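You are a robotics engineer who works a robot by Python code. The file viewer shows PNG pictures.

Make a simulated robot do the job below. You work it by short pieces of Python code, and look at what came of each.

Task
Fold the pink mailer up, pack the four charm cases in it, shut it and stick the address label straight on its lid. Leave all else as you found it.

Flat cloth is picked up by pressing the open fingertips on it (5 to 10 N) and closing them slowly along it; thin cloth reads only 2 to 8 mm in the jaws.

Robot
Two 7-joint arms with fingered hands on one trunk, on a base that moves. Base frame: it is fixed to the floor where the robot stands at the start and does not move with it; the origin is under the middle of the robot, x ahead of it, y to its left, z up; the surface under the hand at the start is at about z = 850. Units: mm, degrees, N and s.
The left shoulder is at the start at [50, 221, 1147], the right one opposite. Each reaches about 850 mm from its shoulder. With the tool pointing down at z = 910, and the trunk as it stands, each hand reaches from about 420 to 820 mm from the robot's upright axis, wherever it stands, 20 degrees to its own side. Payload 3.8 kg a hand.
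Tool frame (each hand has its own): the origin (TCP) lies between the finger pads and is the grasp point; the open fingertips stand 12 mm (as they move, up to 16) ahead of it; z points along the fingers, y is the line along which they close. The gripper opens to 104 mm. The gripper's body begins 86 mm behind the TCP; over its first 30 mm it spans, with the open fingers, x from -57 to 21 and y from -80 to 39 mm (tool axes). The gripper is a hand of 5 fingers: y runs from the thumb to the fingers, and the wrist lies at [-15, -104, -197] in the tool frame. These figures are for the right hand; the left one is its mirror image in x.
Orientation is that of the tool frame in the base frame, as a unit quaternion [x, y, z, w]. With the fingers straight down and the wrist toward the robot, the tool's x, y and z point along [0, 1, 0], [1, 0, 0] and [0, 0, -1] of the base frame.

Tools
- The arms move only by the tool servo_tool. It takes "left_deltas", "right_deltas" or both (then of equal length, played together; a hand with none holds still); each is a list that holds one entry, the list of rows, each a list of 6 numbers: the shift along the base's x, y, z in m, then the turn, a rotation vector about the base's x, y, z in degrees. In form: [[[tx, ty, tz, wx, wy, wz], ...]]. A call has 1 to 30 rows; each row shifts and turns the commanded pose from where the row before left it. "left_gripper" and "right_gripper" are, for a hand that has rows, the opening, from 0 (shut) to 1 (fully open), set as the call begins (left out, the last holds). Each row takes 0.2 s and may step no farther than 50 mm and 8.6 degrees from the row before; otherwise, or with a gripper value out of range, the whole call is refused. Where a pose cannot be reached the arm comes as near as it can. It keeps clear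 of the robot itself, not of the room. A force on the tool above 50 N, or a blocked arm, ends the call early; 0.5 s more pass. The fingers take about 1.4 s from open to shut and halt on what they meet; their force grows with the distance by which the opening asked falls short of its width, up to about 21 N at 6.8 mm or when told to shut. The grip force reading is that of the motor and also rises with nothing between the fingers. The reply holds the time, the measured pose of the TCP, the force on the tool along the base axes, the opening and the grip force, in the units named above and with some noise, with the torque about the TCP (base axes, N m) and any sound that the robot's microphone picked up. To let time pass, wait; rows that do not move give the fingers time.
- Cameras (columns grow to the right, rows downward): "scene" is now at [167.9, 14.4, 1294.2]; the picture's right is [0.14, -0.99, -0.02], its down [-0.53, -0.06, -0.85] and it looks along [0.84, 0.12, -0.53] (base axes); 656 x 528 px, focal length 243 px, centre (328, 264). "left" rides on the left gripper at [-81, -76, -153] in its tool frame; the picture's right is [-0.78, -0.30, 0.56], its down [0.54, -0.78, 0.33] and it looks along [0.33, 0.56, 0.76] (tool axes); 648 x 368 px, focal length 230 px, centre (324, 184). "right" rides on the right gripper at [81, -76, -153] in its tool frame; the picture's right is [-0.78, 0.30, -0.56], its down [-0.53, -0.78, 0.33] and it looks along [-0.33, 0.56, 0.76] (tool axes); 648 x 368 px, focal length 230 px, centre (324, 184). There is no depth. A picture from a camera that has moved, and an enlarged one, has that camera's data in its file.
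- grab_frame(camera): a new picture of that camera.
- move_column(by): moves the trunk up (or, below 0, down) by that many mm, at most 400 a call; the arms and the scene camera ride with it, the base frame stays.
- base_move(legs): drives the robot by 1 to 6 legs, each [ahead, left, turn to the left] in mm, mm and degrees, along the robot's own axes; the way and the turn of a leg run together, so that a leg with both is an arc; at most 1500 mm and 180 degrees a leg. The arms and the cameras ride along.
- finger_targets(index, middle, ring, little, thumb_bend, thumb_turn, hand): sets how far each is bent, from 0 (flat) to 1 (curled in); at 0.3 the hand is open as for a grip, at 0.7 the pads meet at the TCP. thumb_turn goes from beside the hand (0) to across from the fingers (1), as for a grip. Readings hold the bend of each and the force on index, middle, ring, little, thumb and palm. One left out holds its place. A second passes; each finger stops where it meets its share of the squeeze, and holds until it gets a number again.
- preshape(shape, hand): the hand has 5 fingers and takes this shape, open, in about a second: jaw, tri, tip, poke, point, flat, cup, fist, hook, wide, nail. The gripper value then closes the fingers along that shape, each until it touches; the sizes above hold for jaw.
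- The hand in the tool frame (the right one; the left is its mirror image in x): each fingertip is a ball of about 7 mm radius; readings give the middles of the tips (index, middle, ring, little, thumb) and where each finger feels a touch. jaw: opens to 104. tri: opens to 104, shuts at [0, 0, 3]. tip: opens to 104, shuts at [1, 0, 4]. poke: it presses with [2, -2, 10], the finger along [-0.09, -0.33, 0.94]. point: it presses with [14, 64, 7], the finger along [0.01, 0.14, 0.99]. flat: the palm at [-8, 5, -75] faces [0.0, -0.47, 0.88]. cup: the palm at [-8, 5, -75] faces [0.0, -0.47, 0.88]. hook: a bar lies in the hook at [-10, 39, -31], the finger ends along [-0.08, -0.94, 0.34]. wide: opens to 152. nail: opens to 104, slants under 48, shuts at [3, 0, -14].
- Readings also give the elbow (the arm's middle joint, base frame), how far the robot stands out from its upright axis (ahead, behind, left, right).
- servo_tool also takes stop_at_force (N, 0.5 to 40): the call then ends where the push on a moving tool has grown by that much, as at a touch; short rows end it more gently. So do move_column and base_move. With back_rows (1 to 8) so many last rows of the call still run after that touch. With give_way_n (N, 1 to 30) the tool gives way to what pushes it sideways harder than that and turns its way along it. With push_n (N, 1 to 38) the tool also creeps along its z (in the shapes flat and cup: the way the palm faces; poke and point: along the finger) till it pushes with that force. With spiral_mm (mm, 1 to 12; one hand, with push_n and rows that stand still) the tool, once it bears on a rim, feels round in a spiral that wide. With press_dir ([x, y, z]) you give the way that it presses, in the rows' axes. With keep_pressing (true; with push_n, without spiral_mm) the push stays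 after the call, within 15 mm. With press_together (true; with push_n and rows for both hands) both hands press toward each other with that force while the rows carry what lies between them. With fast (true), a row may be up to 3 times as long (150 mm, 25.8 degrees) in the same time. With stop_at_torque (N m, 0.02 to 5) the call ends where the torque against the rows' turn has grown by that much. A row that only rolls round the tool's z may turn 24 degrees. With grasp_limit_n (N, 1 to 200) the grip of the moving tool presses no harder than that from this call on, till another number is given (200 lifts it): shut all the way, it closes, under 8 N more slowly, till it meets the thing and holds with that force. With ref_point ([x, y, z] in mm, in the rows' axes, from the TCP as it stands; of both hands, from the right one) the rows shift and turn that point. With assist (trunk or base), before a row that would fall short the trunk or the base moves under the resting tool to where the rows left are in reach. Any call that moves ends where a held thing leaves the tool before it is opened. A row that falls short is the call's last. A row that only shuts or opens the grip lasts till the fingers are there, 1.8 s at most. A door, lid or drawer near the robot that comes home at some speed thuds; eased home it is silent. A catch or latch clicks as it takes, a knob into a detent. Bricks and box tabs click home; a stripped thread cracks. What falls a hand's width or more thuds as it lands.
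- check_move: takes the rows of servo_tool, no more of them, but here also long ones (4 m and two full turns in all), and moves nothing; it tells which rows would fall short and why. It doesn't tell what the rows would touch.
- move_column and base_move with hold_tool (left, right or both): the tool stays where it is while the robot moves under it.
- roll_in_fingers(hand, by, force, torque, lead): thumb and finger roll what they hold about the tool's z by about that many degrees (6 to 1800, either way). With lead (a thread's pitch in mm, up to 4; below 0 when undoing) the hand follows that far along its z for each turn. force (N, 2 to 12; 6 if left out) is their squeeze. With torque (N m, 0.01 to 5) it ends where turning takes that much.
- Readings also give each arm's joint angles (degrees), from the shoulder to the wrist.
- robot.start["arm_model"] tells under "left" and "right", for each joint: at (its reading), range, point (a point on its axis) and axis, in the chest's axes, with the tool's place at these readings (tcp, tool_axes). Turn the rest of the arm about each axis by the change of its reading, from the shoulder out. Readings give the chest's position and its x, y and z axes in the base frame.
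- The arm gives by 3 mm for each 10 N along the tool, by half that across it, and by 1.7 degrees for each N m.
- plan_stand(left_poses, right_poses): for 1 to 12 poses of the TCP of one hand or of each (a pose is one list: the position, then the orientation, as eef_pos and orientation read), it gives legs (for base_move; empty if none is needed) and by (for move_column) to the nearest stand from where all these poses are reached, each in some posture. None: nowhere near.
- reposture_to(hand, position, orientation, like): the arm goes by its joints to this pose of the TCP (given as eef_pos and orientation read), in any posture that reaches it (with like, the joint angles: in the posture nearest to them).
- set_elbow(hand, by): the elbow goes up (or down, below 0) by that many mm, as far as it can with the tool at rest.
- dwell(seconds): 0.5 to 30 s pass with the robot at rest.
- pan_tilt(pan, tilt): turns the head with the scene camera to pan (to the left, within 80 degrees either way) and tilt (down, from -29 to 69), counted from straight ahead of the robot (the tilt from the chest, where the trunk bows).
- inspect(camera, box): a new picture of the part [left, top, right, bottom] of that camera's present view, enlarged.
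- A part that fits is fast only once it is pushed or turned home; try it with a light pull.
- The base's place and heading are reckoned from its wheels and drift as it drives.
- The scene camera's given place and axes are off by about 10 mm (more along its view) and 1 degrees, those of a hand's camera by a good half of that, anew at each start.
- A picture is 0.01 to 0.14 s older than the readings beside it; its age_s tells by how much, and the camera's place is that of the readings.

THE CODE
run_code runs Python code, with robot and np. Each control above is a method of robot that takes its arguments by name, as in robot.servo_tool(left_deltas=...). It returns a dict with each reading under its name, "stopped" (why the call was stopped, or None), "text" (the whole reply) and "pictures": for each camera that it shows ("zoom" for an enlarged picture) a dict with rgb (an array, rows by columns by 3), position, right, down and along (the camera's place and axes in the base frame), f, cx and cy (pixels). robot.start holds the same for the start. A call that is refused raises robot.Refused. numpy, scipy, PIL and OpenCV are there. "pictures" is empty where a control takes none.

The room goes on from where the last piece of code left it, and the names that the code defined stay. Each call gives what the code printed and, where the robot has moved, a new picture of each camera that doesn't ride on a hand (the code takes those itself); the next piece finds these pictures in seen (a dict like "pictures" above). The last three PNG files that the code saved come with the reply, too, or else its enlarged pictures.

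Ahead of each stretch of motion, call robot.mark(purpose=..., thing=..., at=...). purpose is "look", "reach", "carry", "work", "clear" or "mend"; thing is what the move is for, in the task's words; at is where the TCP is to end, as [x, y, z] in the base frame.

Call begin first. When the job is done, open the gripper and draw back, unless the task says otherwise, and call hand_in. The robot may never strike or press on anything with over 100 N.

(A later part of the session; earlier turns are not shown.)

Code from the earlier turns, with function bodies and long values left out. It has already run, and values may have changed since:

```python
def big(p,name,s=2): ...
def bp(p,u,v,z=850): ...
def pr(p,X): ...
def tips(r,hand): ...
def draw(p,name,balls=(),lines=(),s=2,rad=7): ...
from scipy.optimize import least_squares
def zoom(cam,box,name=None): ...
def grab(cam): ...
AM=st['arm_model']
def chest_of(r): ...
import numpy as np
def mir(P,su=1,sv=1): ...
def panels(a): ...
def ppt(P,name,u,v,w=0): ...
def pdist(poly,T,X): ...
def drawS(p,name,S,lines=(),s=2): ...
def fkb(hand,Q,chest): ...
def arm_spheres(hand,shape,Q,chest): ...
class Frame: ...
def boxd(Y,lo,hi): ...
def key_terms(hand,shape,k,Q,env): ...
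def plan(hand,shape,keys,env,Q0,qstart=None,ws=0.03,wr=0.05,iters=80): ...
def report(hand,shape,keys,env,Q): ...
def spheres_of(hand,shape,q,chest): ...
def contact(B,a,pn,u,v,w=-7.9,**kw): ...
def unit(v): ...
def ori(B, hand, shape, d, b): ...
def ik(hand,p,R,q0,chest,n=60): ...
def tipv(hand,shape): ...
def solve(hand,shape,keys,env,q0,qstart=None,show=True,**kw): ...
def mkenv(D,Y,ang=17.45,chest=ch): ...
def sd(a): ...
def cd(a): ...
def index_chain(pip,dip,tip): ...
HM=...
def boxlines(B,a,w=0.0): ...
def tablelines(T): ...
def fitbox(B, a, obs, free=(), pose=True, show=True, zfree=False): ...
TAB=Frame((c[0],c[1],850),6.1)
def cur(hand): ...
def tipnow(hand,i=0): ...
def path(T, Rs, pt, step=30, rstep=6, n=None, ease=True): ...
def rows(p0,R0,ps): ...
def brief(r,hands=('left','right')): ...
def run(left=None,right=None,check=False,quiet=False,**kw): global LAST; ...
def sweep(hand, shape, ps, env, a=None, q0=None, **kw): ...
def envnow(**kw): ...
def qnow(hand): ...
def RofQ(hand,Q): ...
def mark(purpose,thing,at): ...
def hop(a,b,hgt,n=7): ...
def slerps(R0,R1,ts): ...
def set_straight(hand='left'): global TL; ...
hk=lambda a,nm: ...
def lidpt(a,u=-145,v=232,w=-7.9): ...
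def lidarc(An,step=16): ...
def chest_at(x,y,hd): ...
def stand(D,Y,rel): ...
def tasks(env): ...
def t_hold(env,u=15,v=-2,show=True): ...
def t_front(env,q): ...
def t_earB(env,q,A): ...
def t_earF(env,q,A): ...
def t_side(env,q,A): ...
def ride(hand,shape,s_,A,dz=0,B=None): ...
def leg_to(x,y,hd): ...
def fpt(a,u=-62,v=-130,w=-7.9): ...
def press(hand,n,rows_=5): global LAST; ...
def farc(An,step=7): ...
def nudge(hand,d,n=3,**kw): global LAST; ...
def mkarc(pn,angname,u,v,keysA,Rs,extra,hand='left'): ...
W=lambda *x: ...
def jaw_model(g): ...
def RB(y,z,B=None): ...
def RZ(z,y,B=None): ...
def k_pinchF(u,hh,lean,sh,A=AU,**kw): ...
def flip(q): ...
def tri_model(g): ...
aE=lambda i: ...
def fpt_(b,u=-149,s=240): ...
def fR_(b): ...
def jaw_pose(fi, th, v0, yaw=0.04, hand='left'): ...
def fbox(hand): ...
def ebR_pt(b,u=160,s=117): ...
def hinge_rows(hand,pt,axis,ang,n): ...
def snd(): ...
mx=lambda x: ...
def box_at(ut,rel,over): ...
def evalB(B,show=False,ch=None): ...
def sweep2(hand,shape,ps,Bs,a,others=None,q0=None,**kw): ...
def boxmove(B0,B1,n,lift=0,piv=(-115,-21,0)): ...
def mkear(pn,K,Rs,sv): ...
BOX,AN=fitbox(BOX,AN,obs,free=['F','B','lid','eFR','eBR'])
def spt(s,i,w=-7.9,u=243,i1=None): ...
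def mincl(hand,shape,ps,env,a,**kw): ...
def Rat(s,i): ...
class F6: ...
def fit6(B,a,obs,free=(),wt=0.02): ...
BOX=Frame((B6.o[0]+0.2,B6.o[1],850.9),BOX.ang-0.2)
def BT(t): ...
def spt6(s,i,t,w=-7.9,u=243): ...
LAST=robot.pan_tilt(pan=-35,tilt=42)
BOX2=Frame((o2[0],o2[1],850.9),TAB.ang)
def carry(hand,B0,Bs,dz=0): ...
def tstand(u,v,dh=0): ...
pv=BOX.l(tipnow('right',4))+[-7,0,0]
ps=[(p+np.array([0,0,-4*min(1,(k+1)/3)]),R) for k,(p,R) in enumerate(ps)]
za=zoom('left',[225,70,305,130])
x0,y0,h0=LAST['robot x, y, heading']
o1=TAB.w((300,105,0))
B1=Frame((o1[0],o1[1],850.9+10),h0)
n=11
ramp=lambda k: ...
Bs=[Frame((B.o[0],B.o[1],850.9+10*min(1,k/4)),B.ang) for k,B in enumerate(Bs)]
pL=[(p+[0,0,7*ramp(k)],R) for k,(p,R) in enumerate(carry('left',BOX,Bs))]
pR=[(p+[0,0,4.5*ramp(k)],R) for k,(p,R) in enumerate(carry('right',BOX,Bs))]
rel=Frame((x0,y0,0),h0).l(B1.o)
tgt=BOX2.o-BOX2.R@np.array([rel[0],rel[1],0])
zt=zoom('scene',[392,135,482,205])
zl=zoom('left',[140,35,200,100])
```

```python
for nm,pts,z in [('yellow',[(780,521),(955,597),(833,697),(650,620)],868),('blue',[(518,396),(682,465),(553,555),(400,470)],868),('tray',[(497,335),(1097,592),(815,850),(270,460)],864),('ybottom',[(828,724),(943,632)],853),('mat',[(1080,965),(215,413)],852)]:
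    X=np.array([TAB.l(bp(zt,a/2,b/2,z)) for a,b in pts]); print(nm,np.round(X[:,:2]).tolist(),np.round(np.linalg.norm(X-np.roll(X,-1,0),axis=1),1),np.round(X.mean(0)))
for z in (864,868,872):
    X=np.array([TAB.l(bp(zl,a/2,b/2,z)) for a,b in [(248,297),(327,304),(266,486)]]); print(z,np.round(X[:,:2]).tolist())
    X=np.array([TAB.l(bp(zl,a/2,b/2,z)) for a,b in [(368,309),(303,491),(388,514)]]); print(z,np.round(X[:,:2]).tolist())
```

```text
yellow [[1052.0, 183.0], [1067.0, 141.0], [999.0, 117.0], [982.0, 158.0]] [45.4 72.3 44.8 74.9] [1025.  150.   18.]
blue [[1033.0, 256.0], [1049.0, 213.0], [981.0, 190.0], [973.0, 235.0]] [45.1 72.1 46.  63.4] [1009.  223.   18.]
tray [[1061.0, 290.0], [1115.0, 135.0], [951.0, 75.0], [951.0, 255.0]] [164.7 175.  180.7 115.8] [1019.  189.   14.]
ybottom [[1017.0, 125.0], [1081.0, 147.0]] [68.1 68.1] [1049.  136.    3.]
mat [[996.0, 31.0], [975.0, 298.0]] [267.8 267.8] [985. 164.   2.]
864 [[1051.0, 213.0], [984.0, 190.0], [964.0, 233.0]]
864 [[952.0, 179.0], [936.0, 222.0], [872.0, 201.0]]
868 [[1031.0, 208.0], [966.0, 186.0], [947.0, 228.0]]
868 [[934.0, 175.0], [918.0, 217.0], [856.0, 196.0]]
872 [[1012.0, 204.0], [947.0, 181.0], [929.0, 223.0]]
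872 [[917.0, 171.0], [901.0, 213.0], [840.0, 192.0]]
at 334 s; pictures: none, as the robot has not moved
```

```python
def Rdown(yaw,tilt=0,B=TAB):
    y=np.array([-sd(yaw),cd(yaw),0]); z=np.array([0,0,-1.])*cd(tilt)+y*sd(tilt); return RZ(z,y,B)
qn0=np.array([30,40,-20,90,60,-60,-40.])
def bestik(hand,p,R,ch,seeds):
    out=[]
    for s_ in seeds:
        q,e=ik(hand,p,R,s_,ch); out.append((round(e,1),np.round(q).astype(int).tolist()))
    return out
for S in [tstand(560,-400,0),tstand(580,-400,8),tstand(600,-420,0),tstand(600,-400,8),tstand(560,-370,8)]:
    ch=chest_at(*S); print('S',np.round(TAB.l([S[0],S[1],0])[:2]),round(S[2]-TAB.ang))
    print('  L now',bestik('left',*cur('left'),ch,[qnow('left')]),' R now',bestik('right',*cur('right'),ch,[qnow('right')]))
    pl=carry('left',BOX,[BOX2])[0]; prr=carry('right',BOX,[BOX2])[0]
    print('  L fin',bestik('left',*pl,ch,[qnow('left')]),' R fin',bestik('right',*prr,ch,[qnow('right')]))
    print('  blue',bestik('right',TAB.w((995,219,14)),Rdown(19),ch,[qnow('right')]),'yel',bestik('right',TAB.w((1015,147,14)),Rdown(19),ch,[qnow('right')]),'put',bestik('right',BOX2.w((-36,0,14)),Rdown(0),ch,[qnow('right')]))
print(AM['right']['range'])
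```

```text
S [ 560. -400.] 0
  L now [(np.float64(0.0), [63, 66, -52, 87, -75, 92, 89])]  R now [(np.float64(0.0), [72, 9, -71, 97, 63, -82, 1])]
  L fin [(np.float64(0.0), [75, 43, -65, 84, -85, 80, 120])]  R fin [(np.float64(0.0), [67, 29, -53, 90, 76, -88, -42])]
  blue [(np.float64(0.0), [49, 48, -19, 67, 64, -68, -26])] yel [(np.float64(0.0), [27, 52, 1, 84, 65, -73, -24])] put [(np.float64(0.0), [67, 6, -67, 84, 22, -88, 64])]
S [ 580. -400.] 8
  L now [(np.float64(0.0), [72, 53, -59, 76, -79, 96, 85])]  R now [(np.float64(0.0), [70, 14, -68, 101, 60, -84, 6])]
  L fin [(np.float64(0.0), [80, 32, -70, 74, -83, 81, 114])]  R fin [(np.float64(0.0), [60, 37, -46, 97, 74, -89, -37])]
  blue [(np.float64(0.0), [30, 52, 1, 78, 62, -71, -21])] yel [(np.float64(0.0), [11, 47, 24, 93, 60, -78, -24])] put [(np.float64(0.0), [64, 13, -64, 90, 21, -92, 67])]
S [ 600. -420.] 0
  L now [(np.float64(0.0), [66, 63, -53, 76, -77, 96, 82])]  R now [(np.float64(0.0), [75, 1, -72, 85, 63, -80, -1])]
  L fin [(np.float64(0.0), [76, 43, -64, 77, -83, 82, 113])]  R fin [(np.float64(0.0), [71, 22, -58, 81, 76, -86, -42])]
  blue [(np.float64(0.0), [53, 45, -24, 67, 62, -67, -21])] yel [(np.float64(0.0), [32, 51, -7, 86, 63, -71, -18])] put [(np.float64(0.0), [71, -2, -69, 71, 23, -84, 64])]
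S [ 600. -400.] 8
  L now [(np.float64(0.0), [72, 53, -59, 73, -79, 97, 82])]  R now [(np.float64(0.0), [72, 11, -70, 97, 60, -83, 6])]
  L fin [(np.float64(0.0), [80, 34, -69, 74, -82, 82, 112])]  R fin [(np.float64(0.0), [62, 35, -49, 96, 74, -88, -35])]
  blue [(np.float64(0.0), [30, 52, 0, 81, 61, -70, -18])] yel [(np.float64(0.0), [10, 46, 22, 96, 59, -78, -21])] put [(np.float64(0.0), [65, 10, -65, 86, 21, -91, 68])]
S [ 560. -370.] 8
  L now [(np.float64(0.0), [67, 58, -56, 87, -78, 94, 90])]  R now [(np.float64(0.0), [68, 18, -68, 110, 59, -86, 10])]
  L fin [(np.float64(0.0), [78, 35, -70, 84, -84, 79, 120])]  R fin [(np.float64(0.0), [54, 41, -42, 106, 74, -91, -35])]
  blue [(np.float64(0.0), [21, 51, 12, 83, 62, -74, -24])] yel [(np.float64(0.0), [6, 44, 32, 96, 60, -82, -28])] put [(np.float64(0.0), [60, 17, -63, 100, 20, -95, 69])]
[[-66.0, 170.0], [-23.0, 147.0], [-147.0, 147.0], [2.0, 144.0], [-164.0, 164.0], [-115.0, 115.0], [-172.0, 172.0]]
at 334 s; pictures: none, as the robot has not moved
```

```python
S1=tstand(555,-400,3)
leg=leg_to(*S1); print(leg)
pl0,pr0=cur('left'),cur('right')
mark('carry','pink mailer',carry('right',BOX,[BOX2])[0][0])
LAST=robot.base_move(legs=[leg],hold_tool='both'); brief(LAST)
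print(LAST['robot x, y, heading'],cur('left')[0]-pl0[0],cur('right')[0]-pr0[0])
LAST=robot.pan_tilt(pan=-8,tilt=40)
ps_=grab('scene'); draw(ps_,'a.png',lines=boxlines(BOX,AN)+tablelines(TAB) if 'tablelines' in globals() else [])
```

```text
[52.881885877036666, -346.71560933934467, -3.200000000000001]
t 341.4 stopped None [('left_touch', [[-6.8, 8.2, 4.1], [10.4, 5.8, 1.7], [25.8, 3.9, -1.2], None, [-0.2, -3.1, 1.1]]), ('right_touch', [[5.9, 6.1, 4.5], [-10.5, 5.7, 3.9], [-28.0, 4.9, 0.4], None, [0.3, -4.6, 0.6]])]
  left tip(box) [-110.2  -33.2   29.4] F [0.0, -4.8, 11.5] ff [12.1, 4.7, 3.6, 0.1, 16.3, 0.0] w 11.3 q [86, 64, -82, 85, -66, 85, 87]
  right tip(box) [ 96.2 -51.2  36.2] F [1.9, -0.8, 6.1] ff [10.7, 4.4, 0.7, 0.0, 17.4, 0.0] w 8.9 q [58, 6, -56, 100, 49, -94, -5]
  extra: ['left_still pressing with: 12', 'left_touch: [[-6.8, 8.2, 4.1], [10.4, 5.8, 1.7], [25.8, 3.9, -1.2], -, [-0.2, -3.1, 1.1]]', 'right_touch: [[5.9, 6.1, 4.5], [-10.5, 5.7, 3.9], [-28.0, 4.9, 0.4], -, [0.3, -4.6, 0.6]]']
[-31.2, 127.1, 9.4] [-3.1  7.9 -1.8] [-2.6  8.4 -0.1]
at 343 s; pictures: scene, a.png
```

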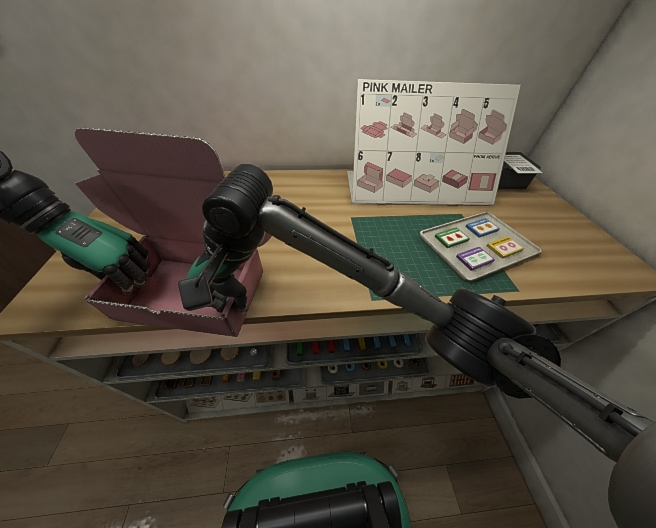

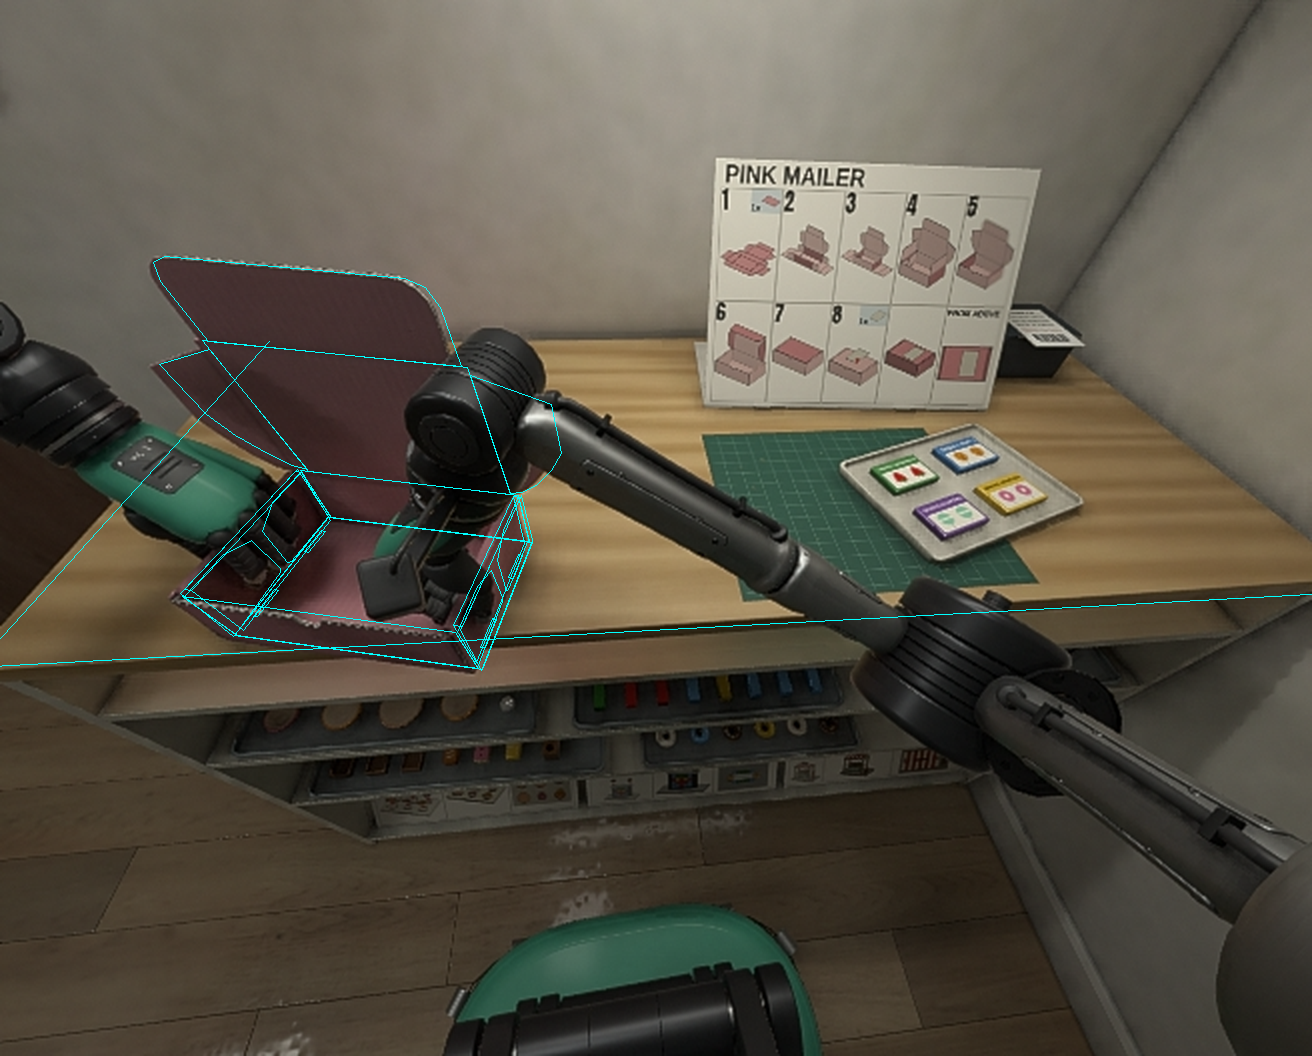

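```python
dd=np.array([-2.8,8.1,0]); BOX=Frame(BOX.o+dd,BOX.ang); TAB=Frame(TAB.o+dd,TAB.ang)
o2=TAB.w((520,155,0)); BOX2=Frame((o2[0],o2[1],850.9),TAB.ang)
n=15
Bs=boxmove(BOX,BOX2,n,lift=0,piv=(0,0,0))
hz=[1,5,9,12,13,13,13,13,13,13,12,9,5,2,0]
Bs=[Frame((B.o[0],B.o[1],850.9+z),B.ang) for z,B in zip(hz,Bs)]
ramp=lambda k:min(1,(k+1)/2)
# 7 and 4 mm take out the press; the last row leaves 2 mm of it
pL=[(p+[0,0,7*ramp(k)-(2 if k==n-1 else 0)],R) for k,(p,R) in enumerate(carry('left',BOX,Bs))]
pR=[(p+[0,0,4*ramp(k)-(1 if k==n-1 else 0)],R) for k,(p,R) in enumerate(carry('right',BOX,Bs))]
run(left=pL,right=pR,check=True)
mark('carry','pink mailer',pR[-1][0])
run(left=pL,right=pR)
BOX=BOX2
print(fbox('left'),fbox('right'),BOX.l(cur('left')[0]),BOX.l(cur('right')[0]))
z1=zoom('scene',[190,130,390,320]); draw(z1,'a.png',lines=boxlines(BOX,AN))
zt=zoom('scene',[415,200,545,290]); big(zt,'b.png')
```

```text
rows 15 max step {'left': (np.float64(21.3), np.float64(1.2)), 'right': (np.float64(24.1), np.float64(1.2))}
['every row is in reach']
t 345.9 stopped None [('left_touch', [[-6.8, 6.8, 4.2], [10.1, 5.0, 2.0], [26.8, 2.4, -0.8], None, [-0.8, -2.9, 0.5]]), ('right_touch', [[6.4, 6.4, 4.1], [-11.3, 6.8, 3.9], [-27.8, 6.9, -0.3], None, [0.1, -4.3, 0.9]])]
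  left tip(box) [72.8 73.9 28.7] F [-0.2, -2.5, 4.4] ff [11.0, 4.4, 2.3, 0.1, 15.1, 0.0] w 10.7 q [88, 40, -83, 81, -74, 72, 118]
  right tip(box) [277.9 103.1  38.2] F [1.1, 3.7, -0.4] ff [11.0, 5.2, 2.2, 0.0, 14.7, 0.0] w 8.9 q [62, 33, -47, 94, 74, -91, -41]
  extra: ['left_touch: [[-6.8, 6.8, 4.2], [10.1, 5.0, 2.0], [26.8, 2.4, -0.8], -, [-0.8, -2.9, 0.5]]', 'right_touch: [[6.4, 6.4, 4.1], [-11.3, 6.8, 3.9], [-27.8, 6.9, -0.3], -, [0.1, -4.3, 0.9]]', "left joints allow a turn about the tool's z of: [300.0, -40.0]", "right joints allow a turn about the tool's z of: [110.0, -130.0]"]
[ 2.5 -0.5  4.4] [-3.6  1.5 -0.4] [-115.4  -22.7   34.6] [111.6 -40.1  44.1]
at 346 s; pictures: scene, a.png, b.png
```

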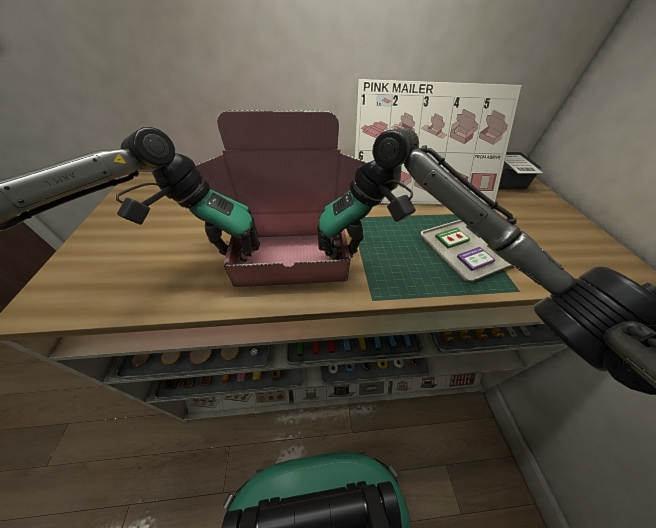

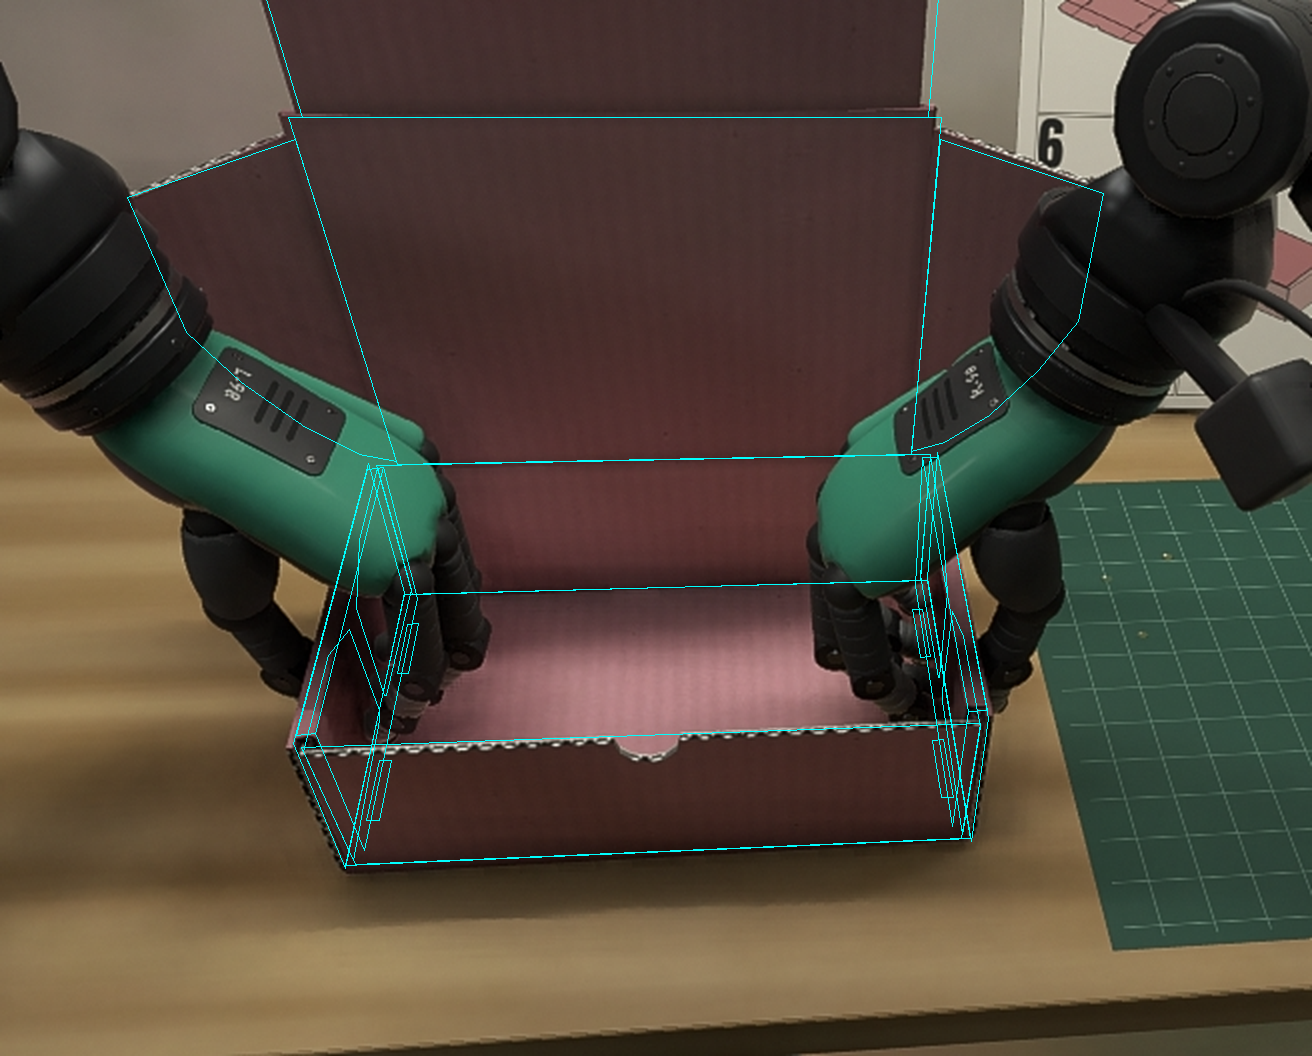

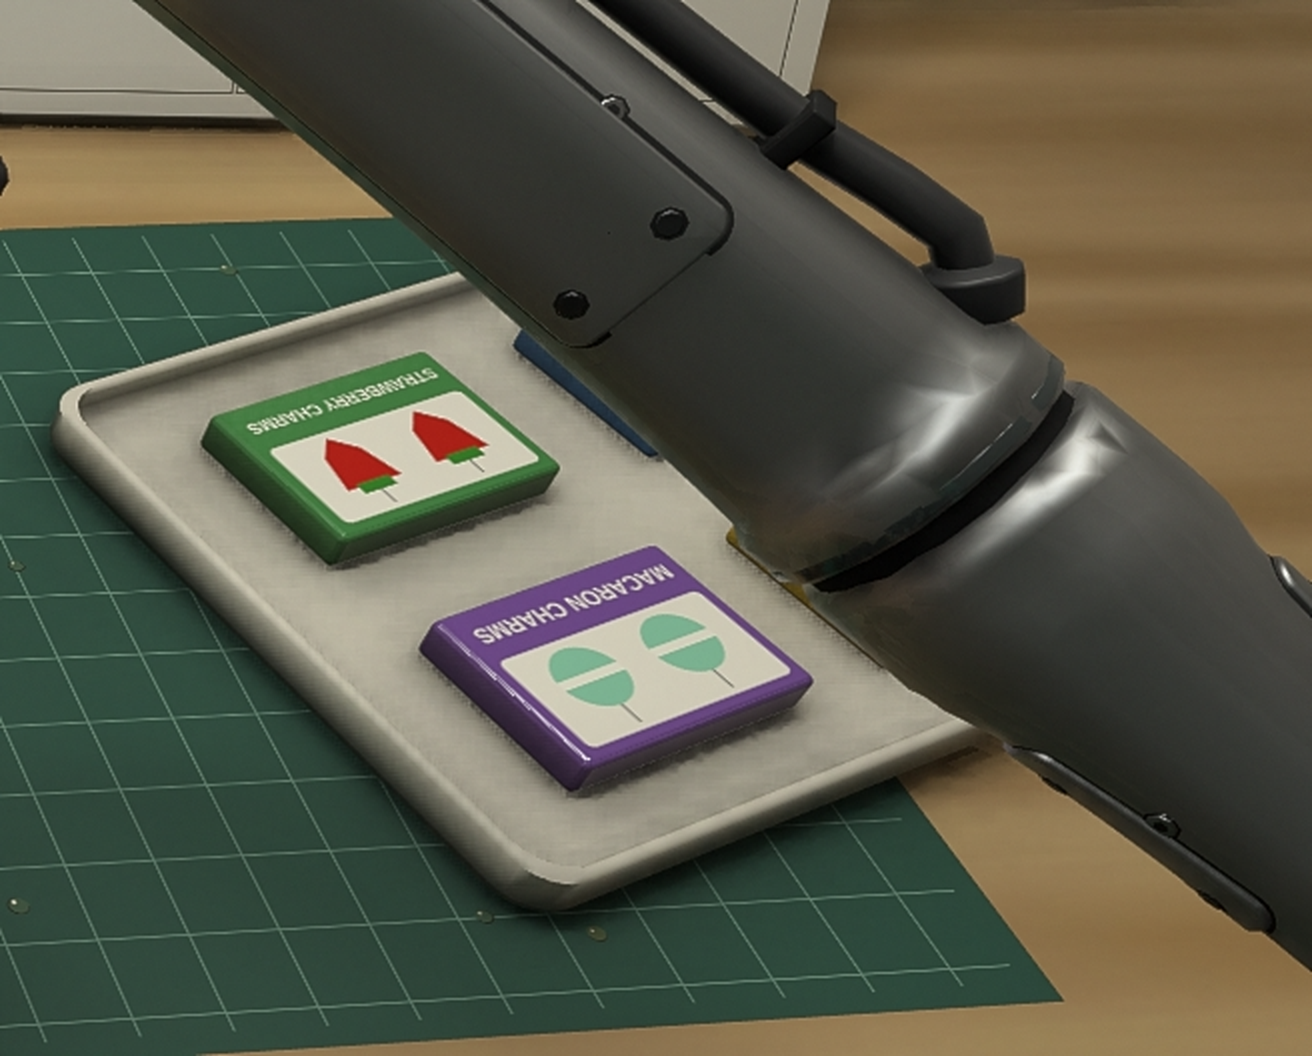

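```python
def casefit(obs,x0,fix={}):
    # obs: (pic,px,py,sx,sy,top) ; params cx,cy(TAB),ang,L,W,H,z0
    names=['u','v','a','L','W','H','z0']
    def pts(x,sx,sy,top):
        c,s=cd(x[2]),sd(x[2]); a,b=sx*x[3]/2,sy*x[4]/2
        return TAB.w((x[0]+a*c-b*s,x[1]+a*s+b*c,x[6]+top*x[5]))
    def res(x):
        r=[]
        for p,px,py,sx,sy,top in obs:
            X=pts(x,sx,sy,top); r+=list((pr(p,X)-[px/2,py/2])*((X-p['position'])@p['along'])/p['f'])
        return np.r_[r,[(x[names.index(k)]-v)*10 for k,v in fix.items()],(x-x0)*0.001]
    s=least_squares(res,np.array(x0,float),loss='soft_l1'); print(dict(zip(names,np.round(s.x,1).tolist())),'rms %.2f'%np.sqrt(np.mean(s.fun[:2*len(obs)]**2))); return s.x
og=[(zt,213,412,-1,1,1),(zt,427,351,1,1,1),(zt,560,467,1,-1,1),(zt,337,541,-1,-1,1),(zt,333,567,-1,-1,0),(zt,201,445,-1,1,0),(zt,548,493,1,-1,0)]
op=[(zt,436,617,-1,1,1),(zt,657,545,1,1,1),(zt,813,679,1,-1,1),(zt,588,767,-1,-1,1),(zt,577,795,-1,-1,0),(zt,419,652,-1,1,0),(zt,797,709,1,-1,0)]
cg=casefit(og,[928,196,19,70,45,14,3],{'z0':3}); cp_=casefit(op,[948,124,19,70,45,14,3],{'z0':3})
ps0=ps_
big(dict(rgb=ps0['rgb'][200:290,410:550]),'a.png',s=8)
print(np.round([TAB.l(bp(zt,a/2,b/2,862)) for a,b in [(65,395),(550,890),(460,275),(965,725)]],1))
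for g in (0,10,20,30,40,50,60): 
    S_=HM['j%d'%g]; print(g,np.round(S_[-1],1), S_[(S_[:,2]>-50)][:,1].max()+9, S_[(S_[:,2]>-50)][:,1].min()-9)
```

```text
{'u': 919.4, 'v': 197.3, 'a': 18.8, 'L': 69.7, 'W': 46.9, 'H': 8.7, 'z0': 3.0} rms 0.68
{'u': 944.0, 'v': 124.5, 'a': 18.9, 'L': 68.8, 'W': 47.2, 'H': 9.4, 'z0': 3.0} rms 0.61
[[ 844.   217.7   12. ]
 [ 893.6   58.5   12. ]
 [ 968.   261.3   12. ]
 [1011.2   98.8   12. ]]
0 [6. 7. 4. 7.] 35.0 -41.0
10 [ 6.  12.2  5.3  7. ] 36.6 -42.4
20 [ 6.  17.4  6.4  7. ] 38.2 -43.800000000000004
30 [ 6.  22.6  7.1  7. ] 39.8 -45.199999999999996
40 [ 6.  27.8  7.4  7. ] 41.4 -46.6
50 [ 6.  33.   7.5  7. ] 43.0 -48.0
60 [ 6.  38.2  7.2  7. ] 47.199999999999996 -49.4
at 346 s; pictures: a.png
```

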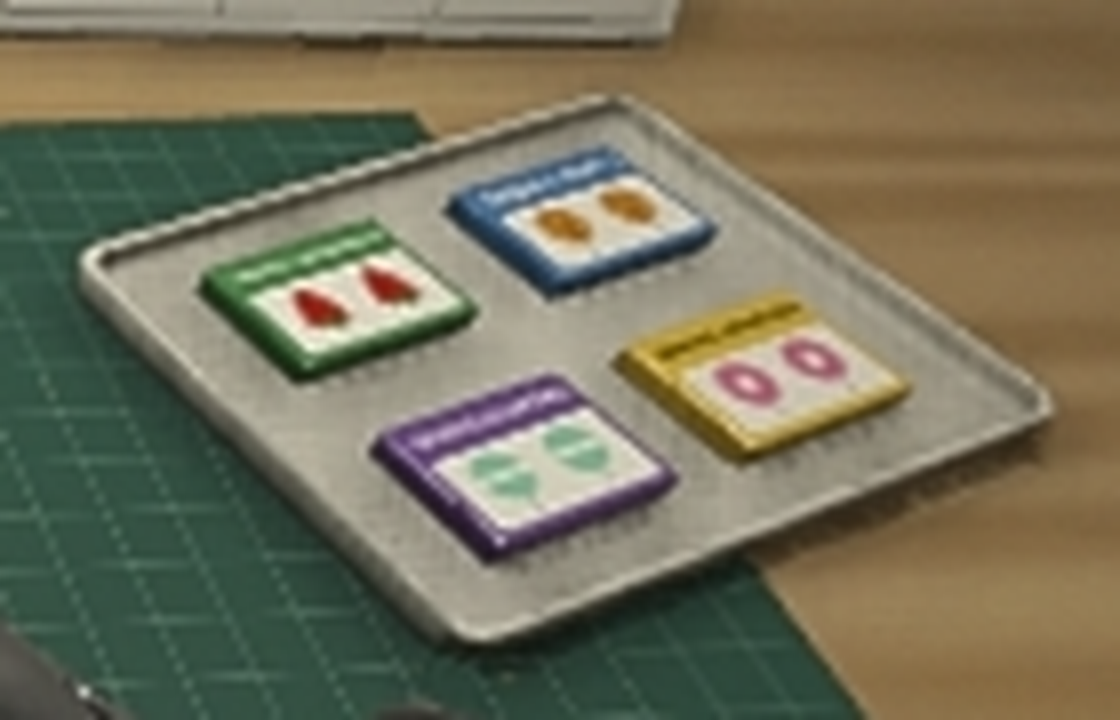

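```python
def gpose(c,z,B=TAB,off=-3):
    # c: (u,v,angle) of the case in frame B; z: height of the finger tip centres
    R=Rdown(c[2],0,B); p=B.w((c[0]+off*cd(c[2]),c[1]+off*sd(c[2]),0)); p[2]=z+7; return p,R
def ppath(keys,step=40,rstep=7.5,**kw): return path([k[0] for k in keys],[k[1] for k in keys],np.zeros(3),step=step,rstep=rstep,**kw)
SHEET=(TAB,(680,340,0),(1125,470,275))
pc,Rc=cur('right')
ph,Rh=gpose(cp_,850+3+7+38)
Rm=slerps(Rc,Rh,[0.08,0.3,0.8])
keys=[(pc,Rc),(pc+BOX.R@[3,0,30],Rc),(BOX.w((128,-40,112)),Rm[0]),(BOX.w((200,-40,125)),Rm[1]),(ph+TAB.R@[-60,0,45],Rm[2]),(ph,Rh)]
p1=ppath(keys,step=[12,22,40,40,25])
env=envnow(other=spheres_of('left','j5',qnow('left'),chest_of(LAST)),obst=[SHEET])
sweep('right','j55',p1[2:],env,a=AN)
run(right=p1,check=True)
mark('reach','purple charm case',gpose(cp_,860)[0])
run(right=[(pc,Rc)]+p1,right_gripper=0.55)
print(np.round(np.array(LAST['right_fingertips']),1), np.round(TAB.l(tips(LAST,'right')),1))
def caselines(c,H=10,z0=3,B=TAB,L=69,Wd=47):
    o=[]
    for z in (z0,z0+H):
        o.append(B.w([(c[0]+a*L/2*cd(c[2])-b*Wd/2*sd(c[2]),c[1]+a*L/2*sd(c[2])+b*Wd/2*cd(c[2]),z) for a,b in [(1,1),(1,-1),(-1,-1),(-1,1),(1,1)]]))
    return o
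pr_=grab('right'); draw(pr_,'a.png',lines=caselines(cp_)+caselines(cg),balls=list(tips(LAST,'right')))
zr=zoom('right',[170,60,440,300]); big(zr,'b.png')
```

```text
right sweep 14 [('-ikerr', (-0.0, 13)), ('tR', (16.7, 1)), ('iR', (16.7, 1)), ('eFR', (21.0, 1)), ('F', (21.6, 0)), ('sR', (23.0, 1))] q end [16, 52, 12, 104, 62, -79, -11]
rows 16 max step {'right': (np.float64(39.0), np.float64(7.3))}
['every row is in reach']
t 351.3 stopped None [('left_touch', [[-7.1, 6.8, 3.9], [10.7, 4.7, 3.3], [26.2, 3.1, -0.9], None, [0.0, -3.5, 1.3]])]
  left tip(box) [-105.8  -30.7   29.8] F [-0.1, -0.9, 4.4] ff [11.2, 4.4, 1.5, 0.1, 15.4, 0.1] w 9.3 q [88, 40, -83, 81, -74, 72, 118]
  right tip(box) [404.4  -0.1  51.5] F [0.5, 0.6, 0.3] ff [0.0, 0.0, 0.1, 0.0, 0.1, 0.1] w 56.7 q [14, 87, -11, 104, 88, -49, -2]
  extra: ['left_touch: [[-7.1, 6.8, 3.9], [10.7, 4.7, 3.3], [26.2, 3.1, -0.9], -, [0.0, -3.5, 1.3]]', "right joints allow a turn about the tool's z of: [170.0, -160.0]"]
[[  6.3  36.2   4.1]
 [-11.7  35.8   3.5]
 [-28.5  36.1   0.1]
 [-41.6  38.  -12.4]
 [  0.6 -36.7   3.1]] [[924.4 154.9  52.4]
 [941.6 160.4  53. ]
 [957.3 166.3  56.3]
 [969.1 172.4  68.8]
 [953.8  87.9  53.6]]
at 351 s; pictures: scene, a.png, b.png
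```

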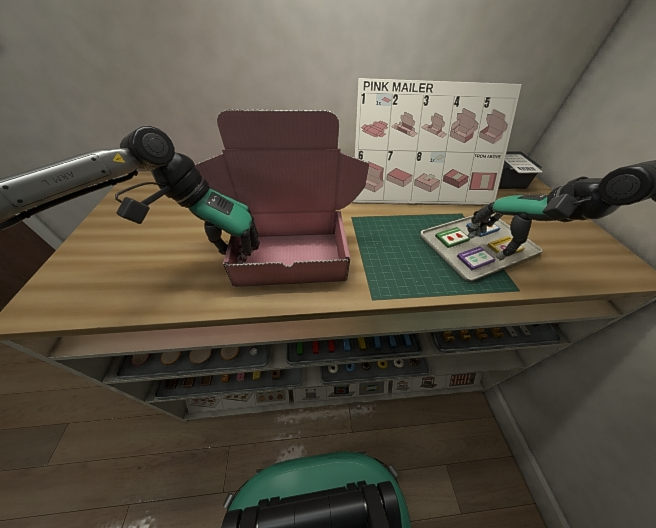

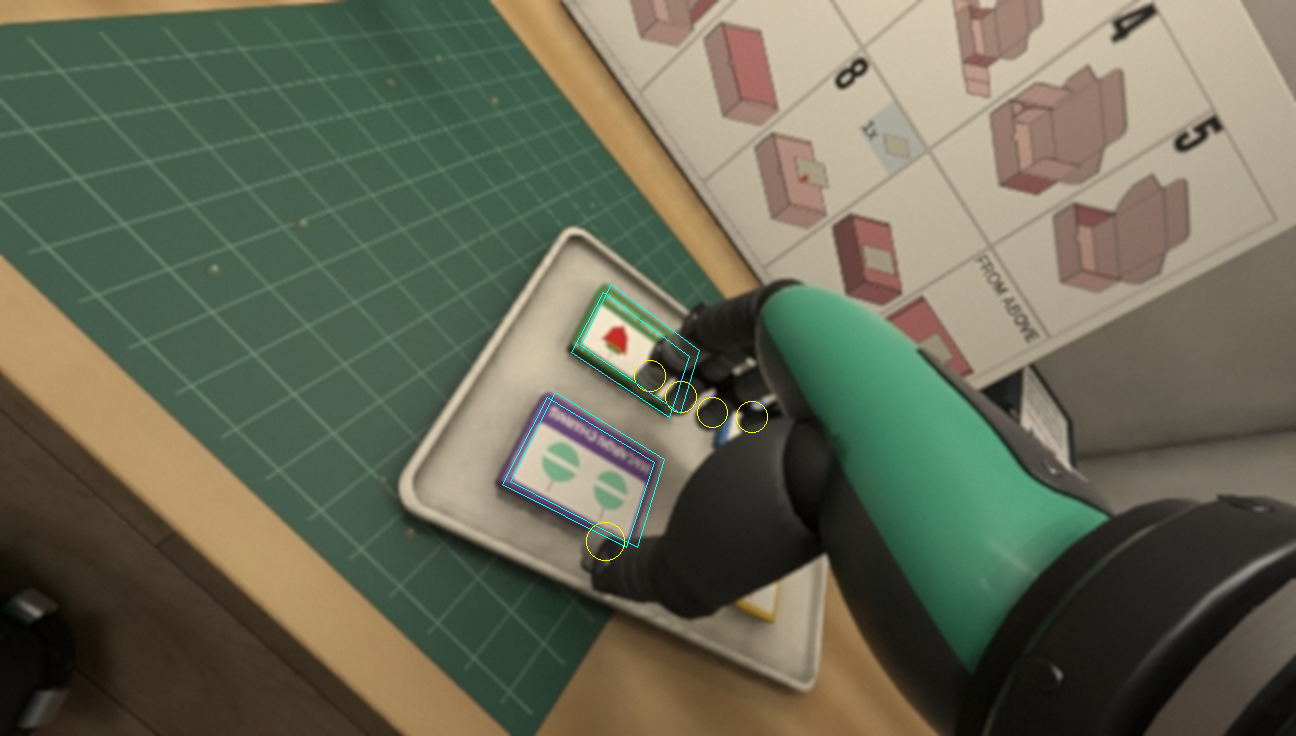

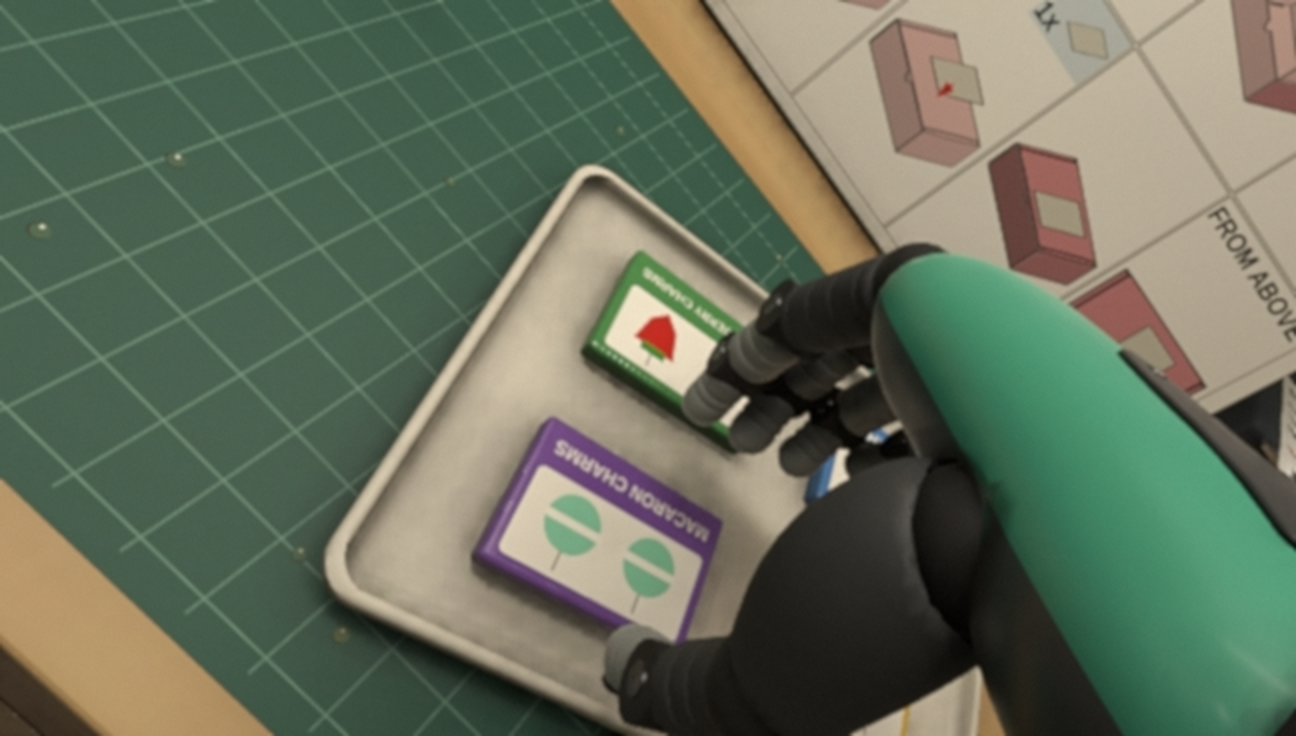

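```python
op2=op+[(zr,552,416,-1,1,1),(zr,724,520,1,1,1),(zr,485,556,-1,-1,1),(zr,471,560,-1,-1,0)]
cp2=casefit(op2,cp_)
og2=og+[(zr,640,249,-1,1,1),(zr,591,342,-1,-1,1),(zr,580,355,-1,-1,0)]
cg2=casefit(og2,cg)
zt2=zoom('scene',[415,200,545,290]); draw(zt2,'a.png',lines=caselines(cp2,cp2[5],cp2[6])+caselines(cg2,cg2[5],cg2[6]),balls=list(tips(LAST,'right')))
# blue and yellow from the earlier free view (8x crop at 410,200)
f8=lambda a,b:((410+a/8)*2,(200+b/8)*2)
ob=[(ps0,*f8(452,194),-1,1,1),(ps0,*f8(609,146),1,1,1),(ps0,*f8(718,228),1,-1,1),(ps0,*f8(556,281),-1,-1,1)]
oy=[(ps0,*f8(624,351),-1,1,1),(ps0,*f8(788,291),1,1,1),(ps0,*f8(912,385),1,-1,1),(ps0,*f8(750,446),-1,-1,1)]
op0=[(ps0,*f8(382,431),-1,1,1),(ps0,*f8(555,372),1,1,1),(ps0,*f8(680,478),1,-1,1),(ps0,*f8(500,545),-1,-1,1)]
fx={'z0':cp2[6],'H':cp2[5],'L':cp2[3],'W':cp2[4]}
cb=casefit(ob,[1000,222,19,69,47,10,3],fx); cy=casefit(oy,[1020,150,19,69,47,10,3],fx); c0=casefit(op0,cp2,fx)
```

```text
{'u': 940.8, 'v': 121.1, 'a': 19.4, 'L': 68.4, 'W': 46.6, 'H': 9.1, 'z0': 6.4} rms 0.64
{'u': 916.2, 'v': 193.3, 'a': 19.1, 'L': 69.2, 'W': 46.5, 'H': 8.7, 'z0': 6.6} rms 0.66
{'u': 1013.0, 'v': 227.2, 'a': 17.5, 'L': 68.5, 'W': 46.6, 'H': 9.1, 'z0': 6.4} rms 0.71
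{'u': 1032.7, 'v': 154.1, 'a': 18.2, 'L': 68.4, 'W': 46.6, 'H': 9.1, 'z0': 6.4} rms 1.01
{'u': 940.3, 'v': 121.9, 'a': 18.5, 'L': 68.4, 'W': 46.6, 'H': 9.1, 'z0': 6.4} rms 0.35
at 351 s; pictures: a.png
```

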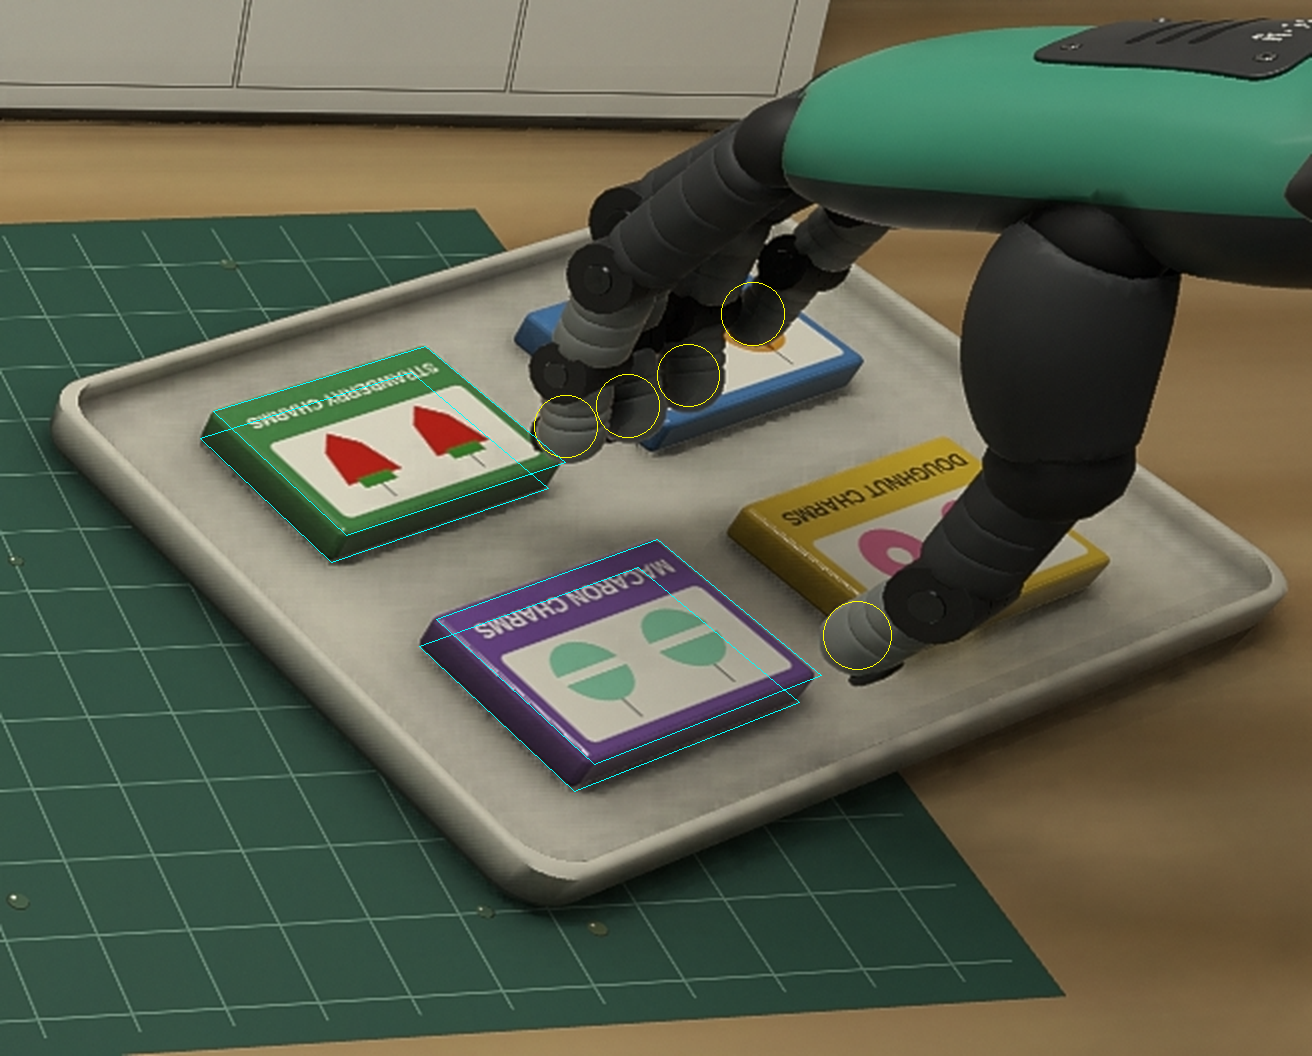

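```python
def gpose(c,z,B=TAB,off=-3):
    R=Rdown(c[2],0,B); p=B.w((c[0]+off*cd(c[2]),c[1]+off*sd(c[2]),0)); p[2]=z; return p,R
pc,Rc=cur('right')
pg,Rg=gpose((940.6,121.3,19),876)
mark('reach','purple charm case',gpose((940.6,121.3,19),866)[0])
run(right=ppath([(pc,Rc),(pg,Rg)],n=3,ease=False),quiet=True)
LAST=robot.servo_tool(right_deltas=[[[0,0,-0.0025,0,0,0]]*6],stop_at_force=2); brief(LAST,['right'])
print(cur('right')[0],np.round(TAB.l(tips(LAST,'right')),1))
zt2=zoom('scene',[445,225,515,285]); draw(zt2,'a.png',balls=list(tips(LAST,'right')))
```

```text
t 353.4 stopped stopped in row 3 (right hand): the force on the tool changed by as much as was asked; the commanded pose now lies on the row's line, as far along as the tool got [('left_touch', [[-4.8, 6.6, 4.0], [9.9, 5.3, 3.3], [26.4, 2.5, 0.1], None, [0.1, -4.4, 1.4]]), ('right_touch', [None, None, None, None, [3.3, -42.1, 6.9]])]
  right tip(box) [401.   -1.8  15.9] F [2.1, 0.7, 1.0] ff [0.0, 0.1, 0.0, 0.0, 2.0, 0.0] w 58.4 q [13, 84, -13, 104, 83, -46, 0]
  extra: ['left_touch: [[-4.8, 6.6, 4.0], [9.9, 5.3, 3.3], [26.4, 2.5, 0.1], -, [0.1, -4.4, 1.4]]', 'right_touch: [-, -, -, -, [3.3, -42.1, 6.9]]', "right joints allow a turn about the tool's z of: [170.0, -160.0]", "stopped in row 3 (right hand): the force on the tool changed by as much as was asked; the commanded pose now lies on the row's line, as far along as the tool got"]
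[ 527.4 -195.9  871. ] [[921.  153.2  16.8]
 [938.1 158.6  17.3]
 [953.9 164.3  20.7]
 [965.7 170.4  33.2]
 [950.4  86.9  17.8]]
at 353 s; pictures: scene, a.png
```

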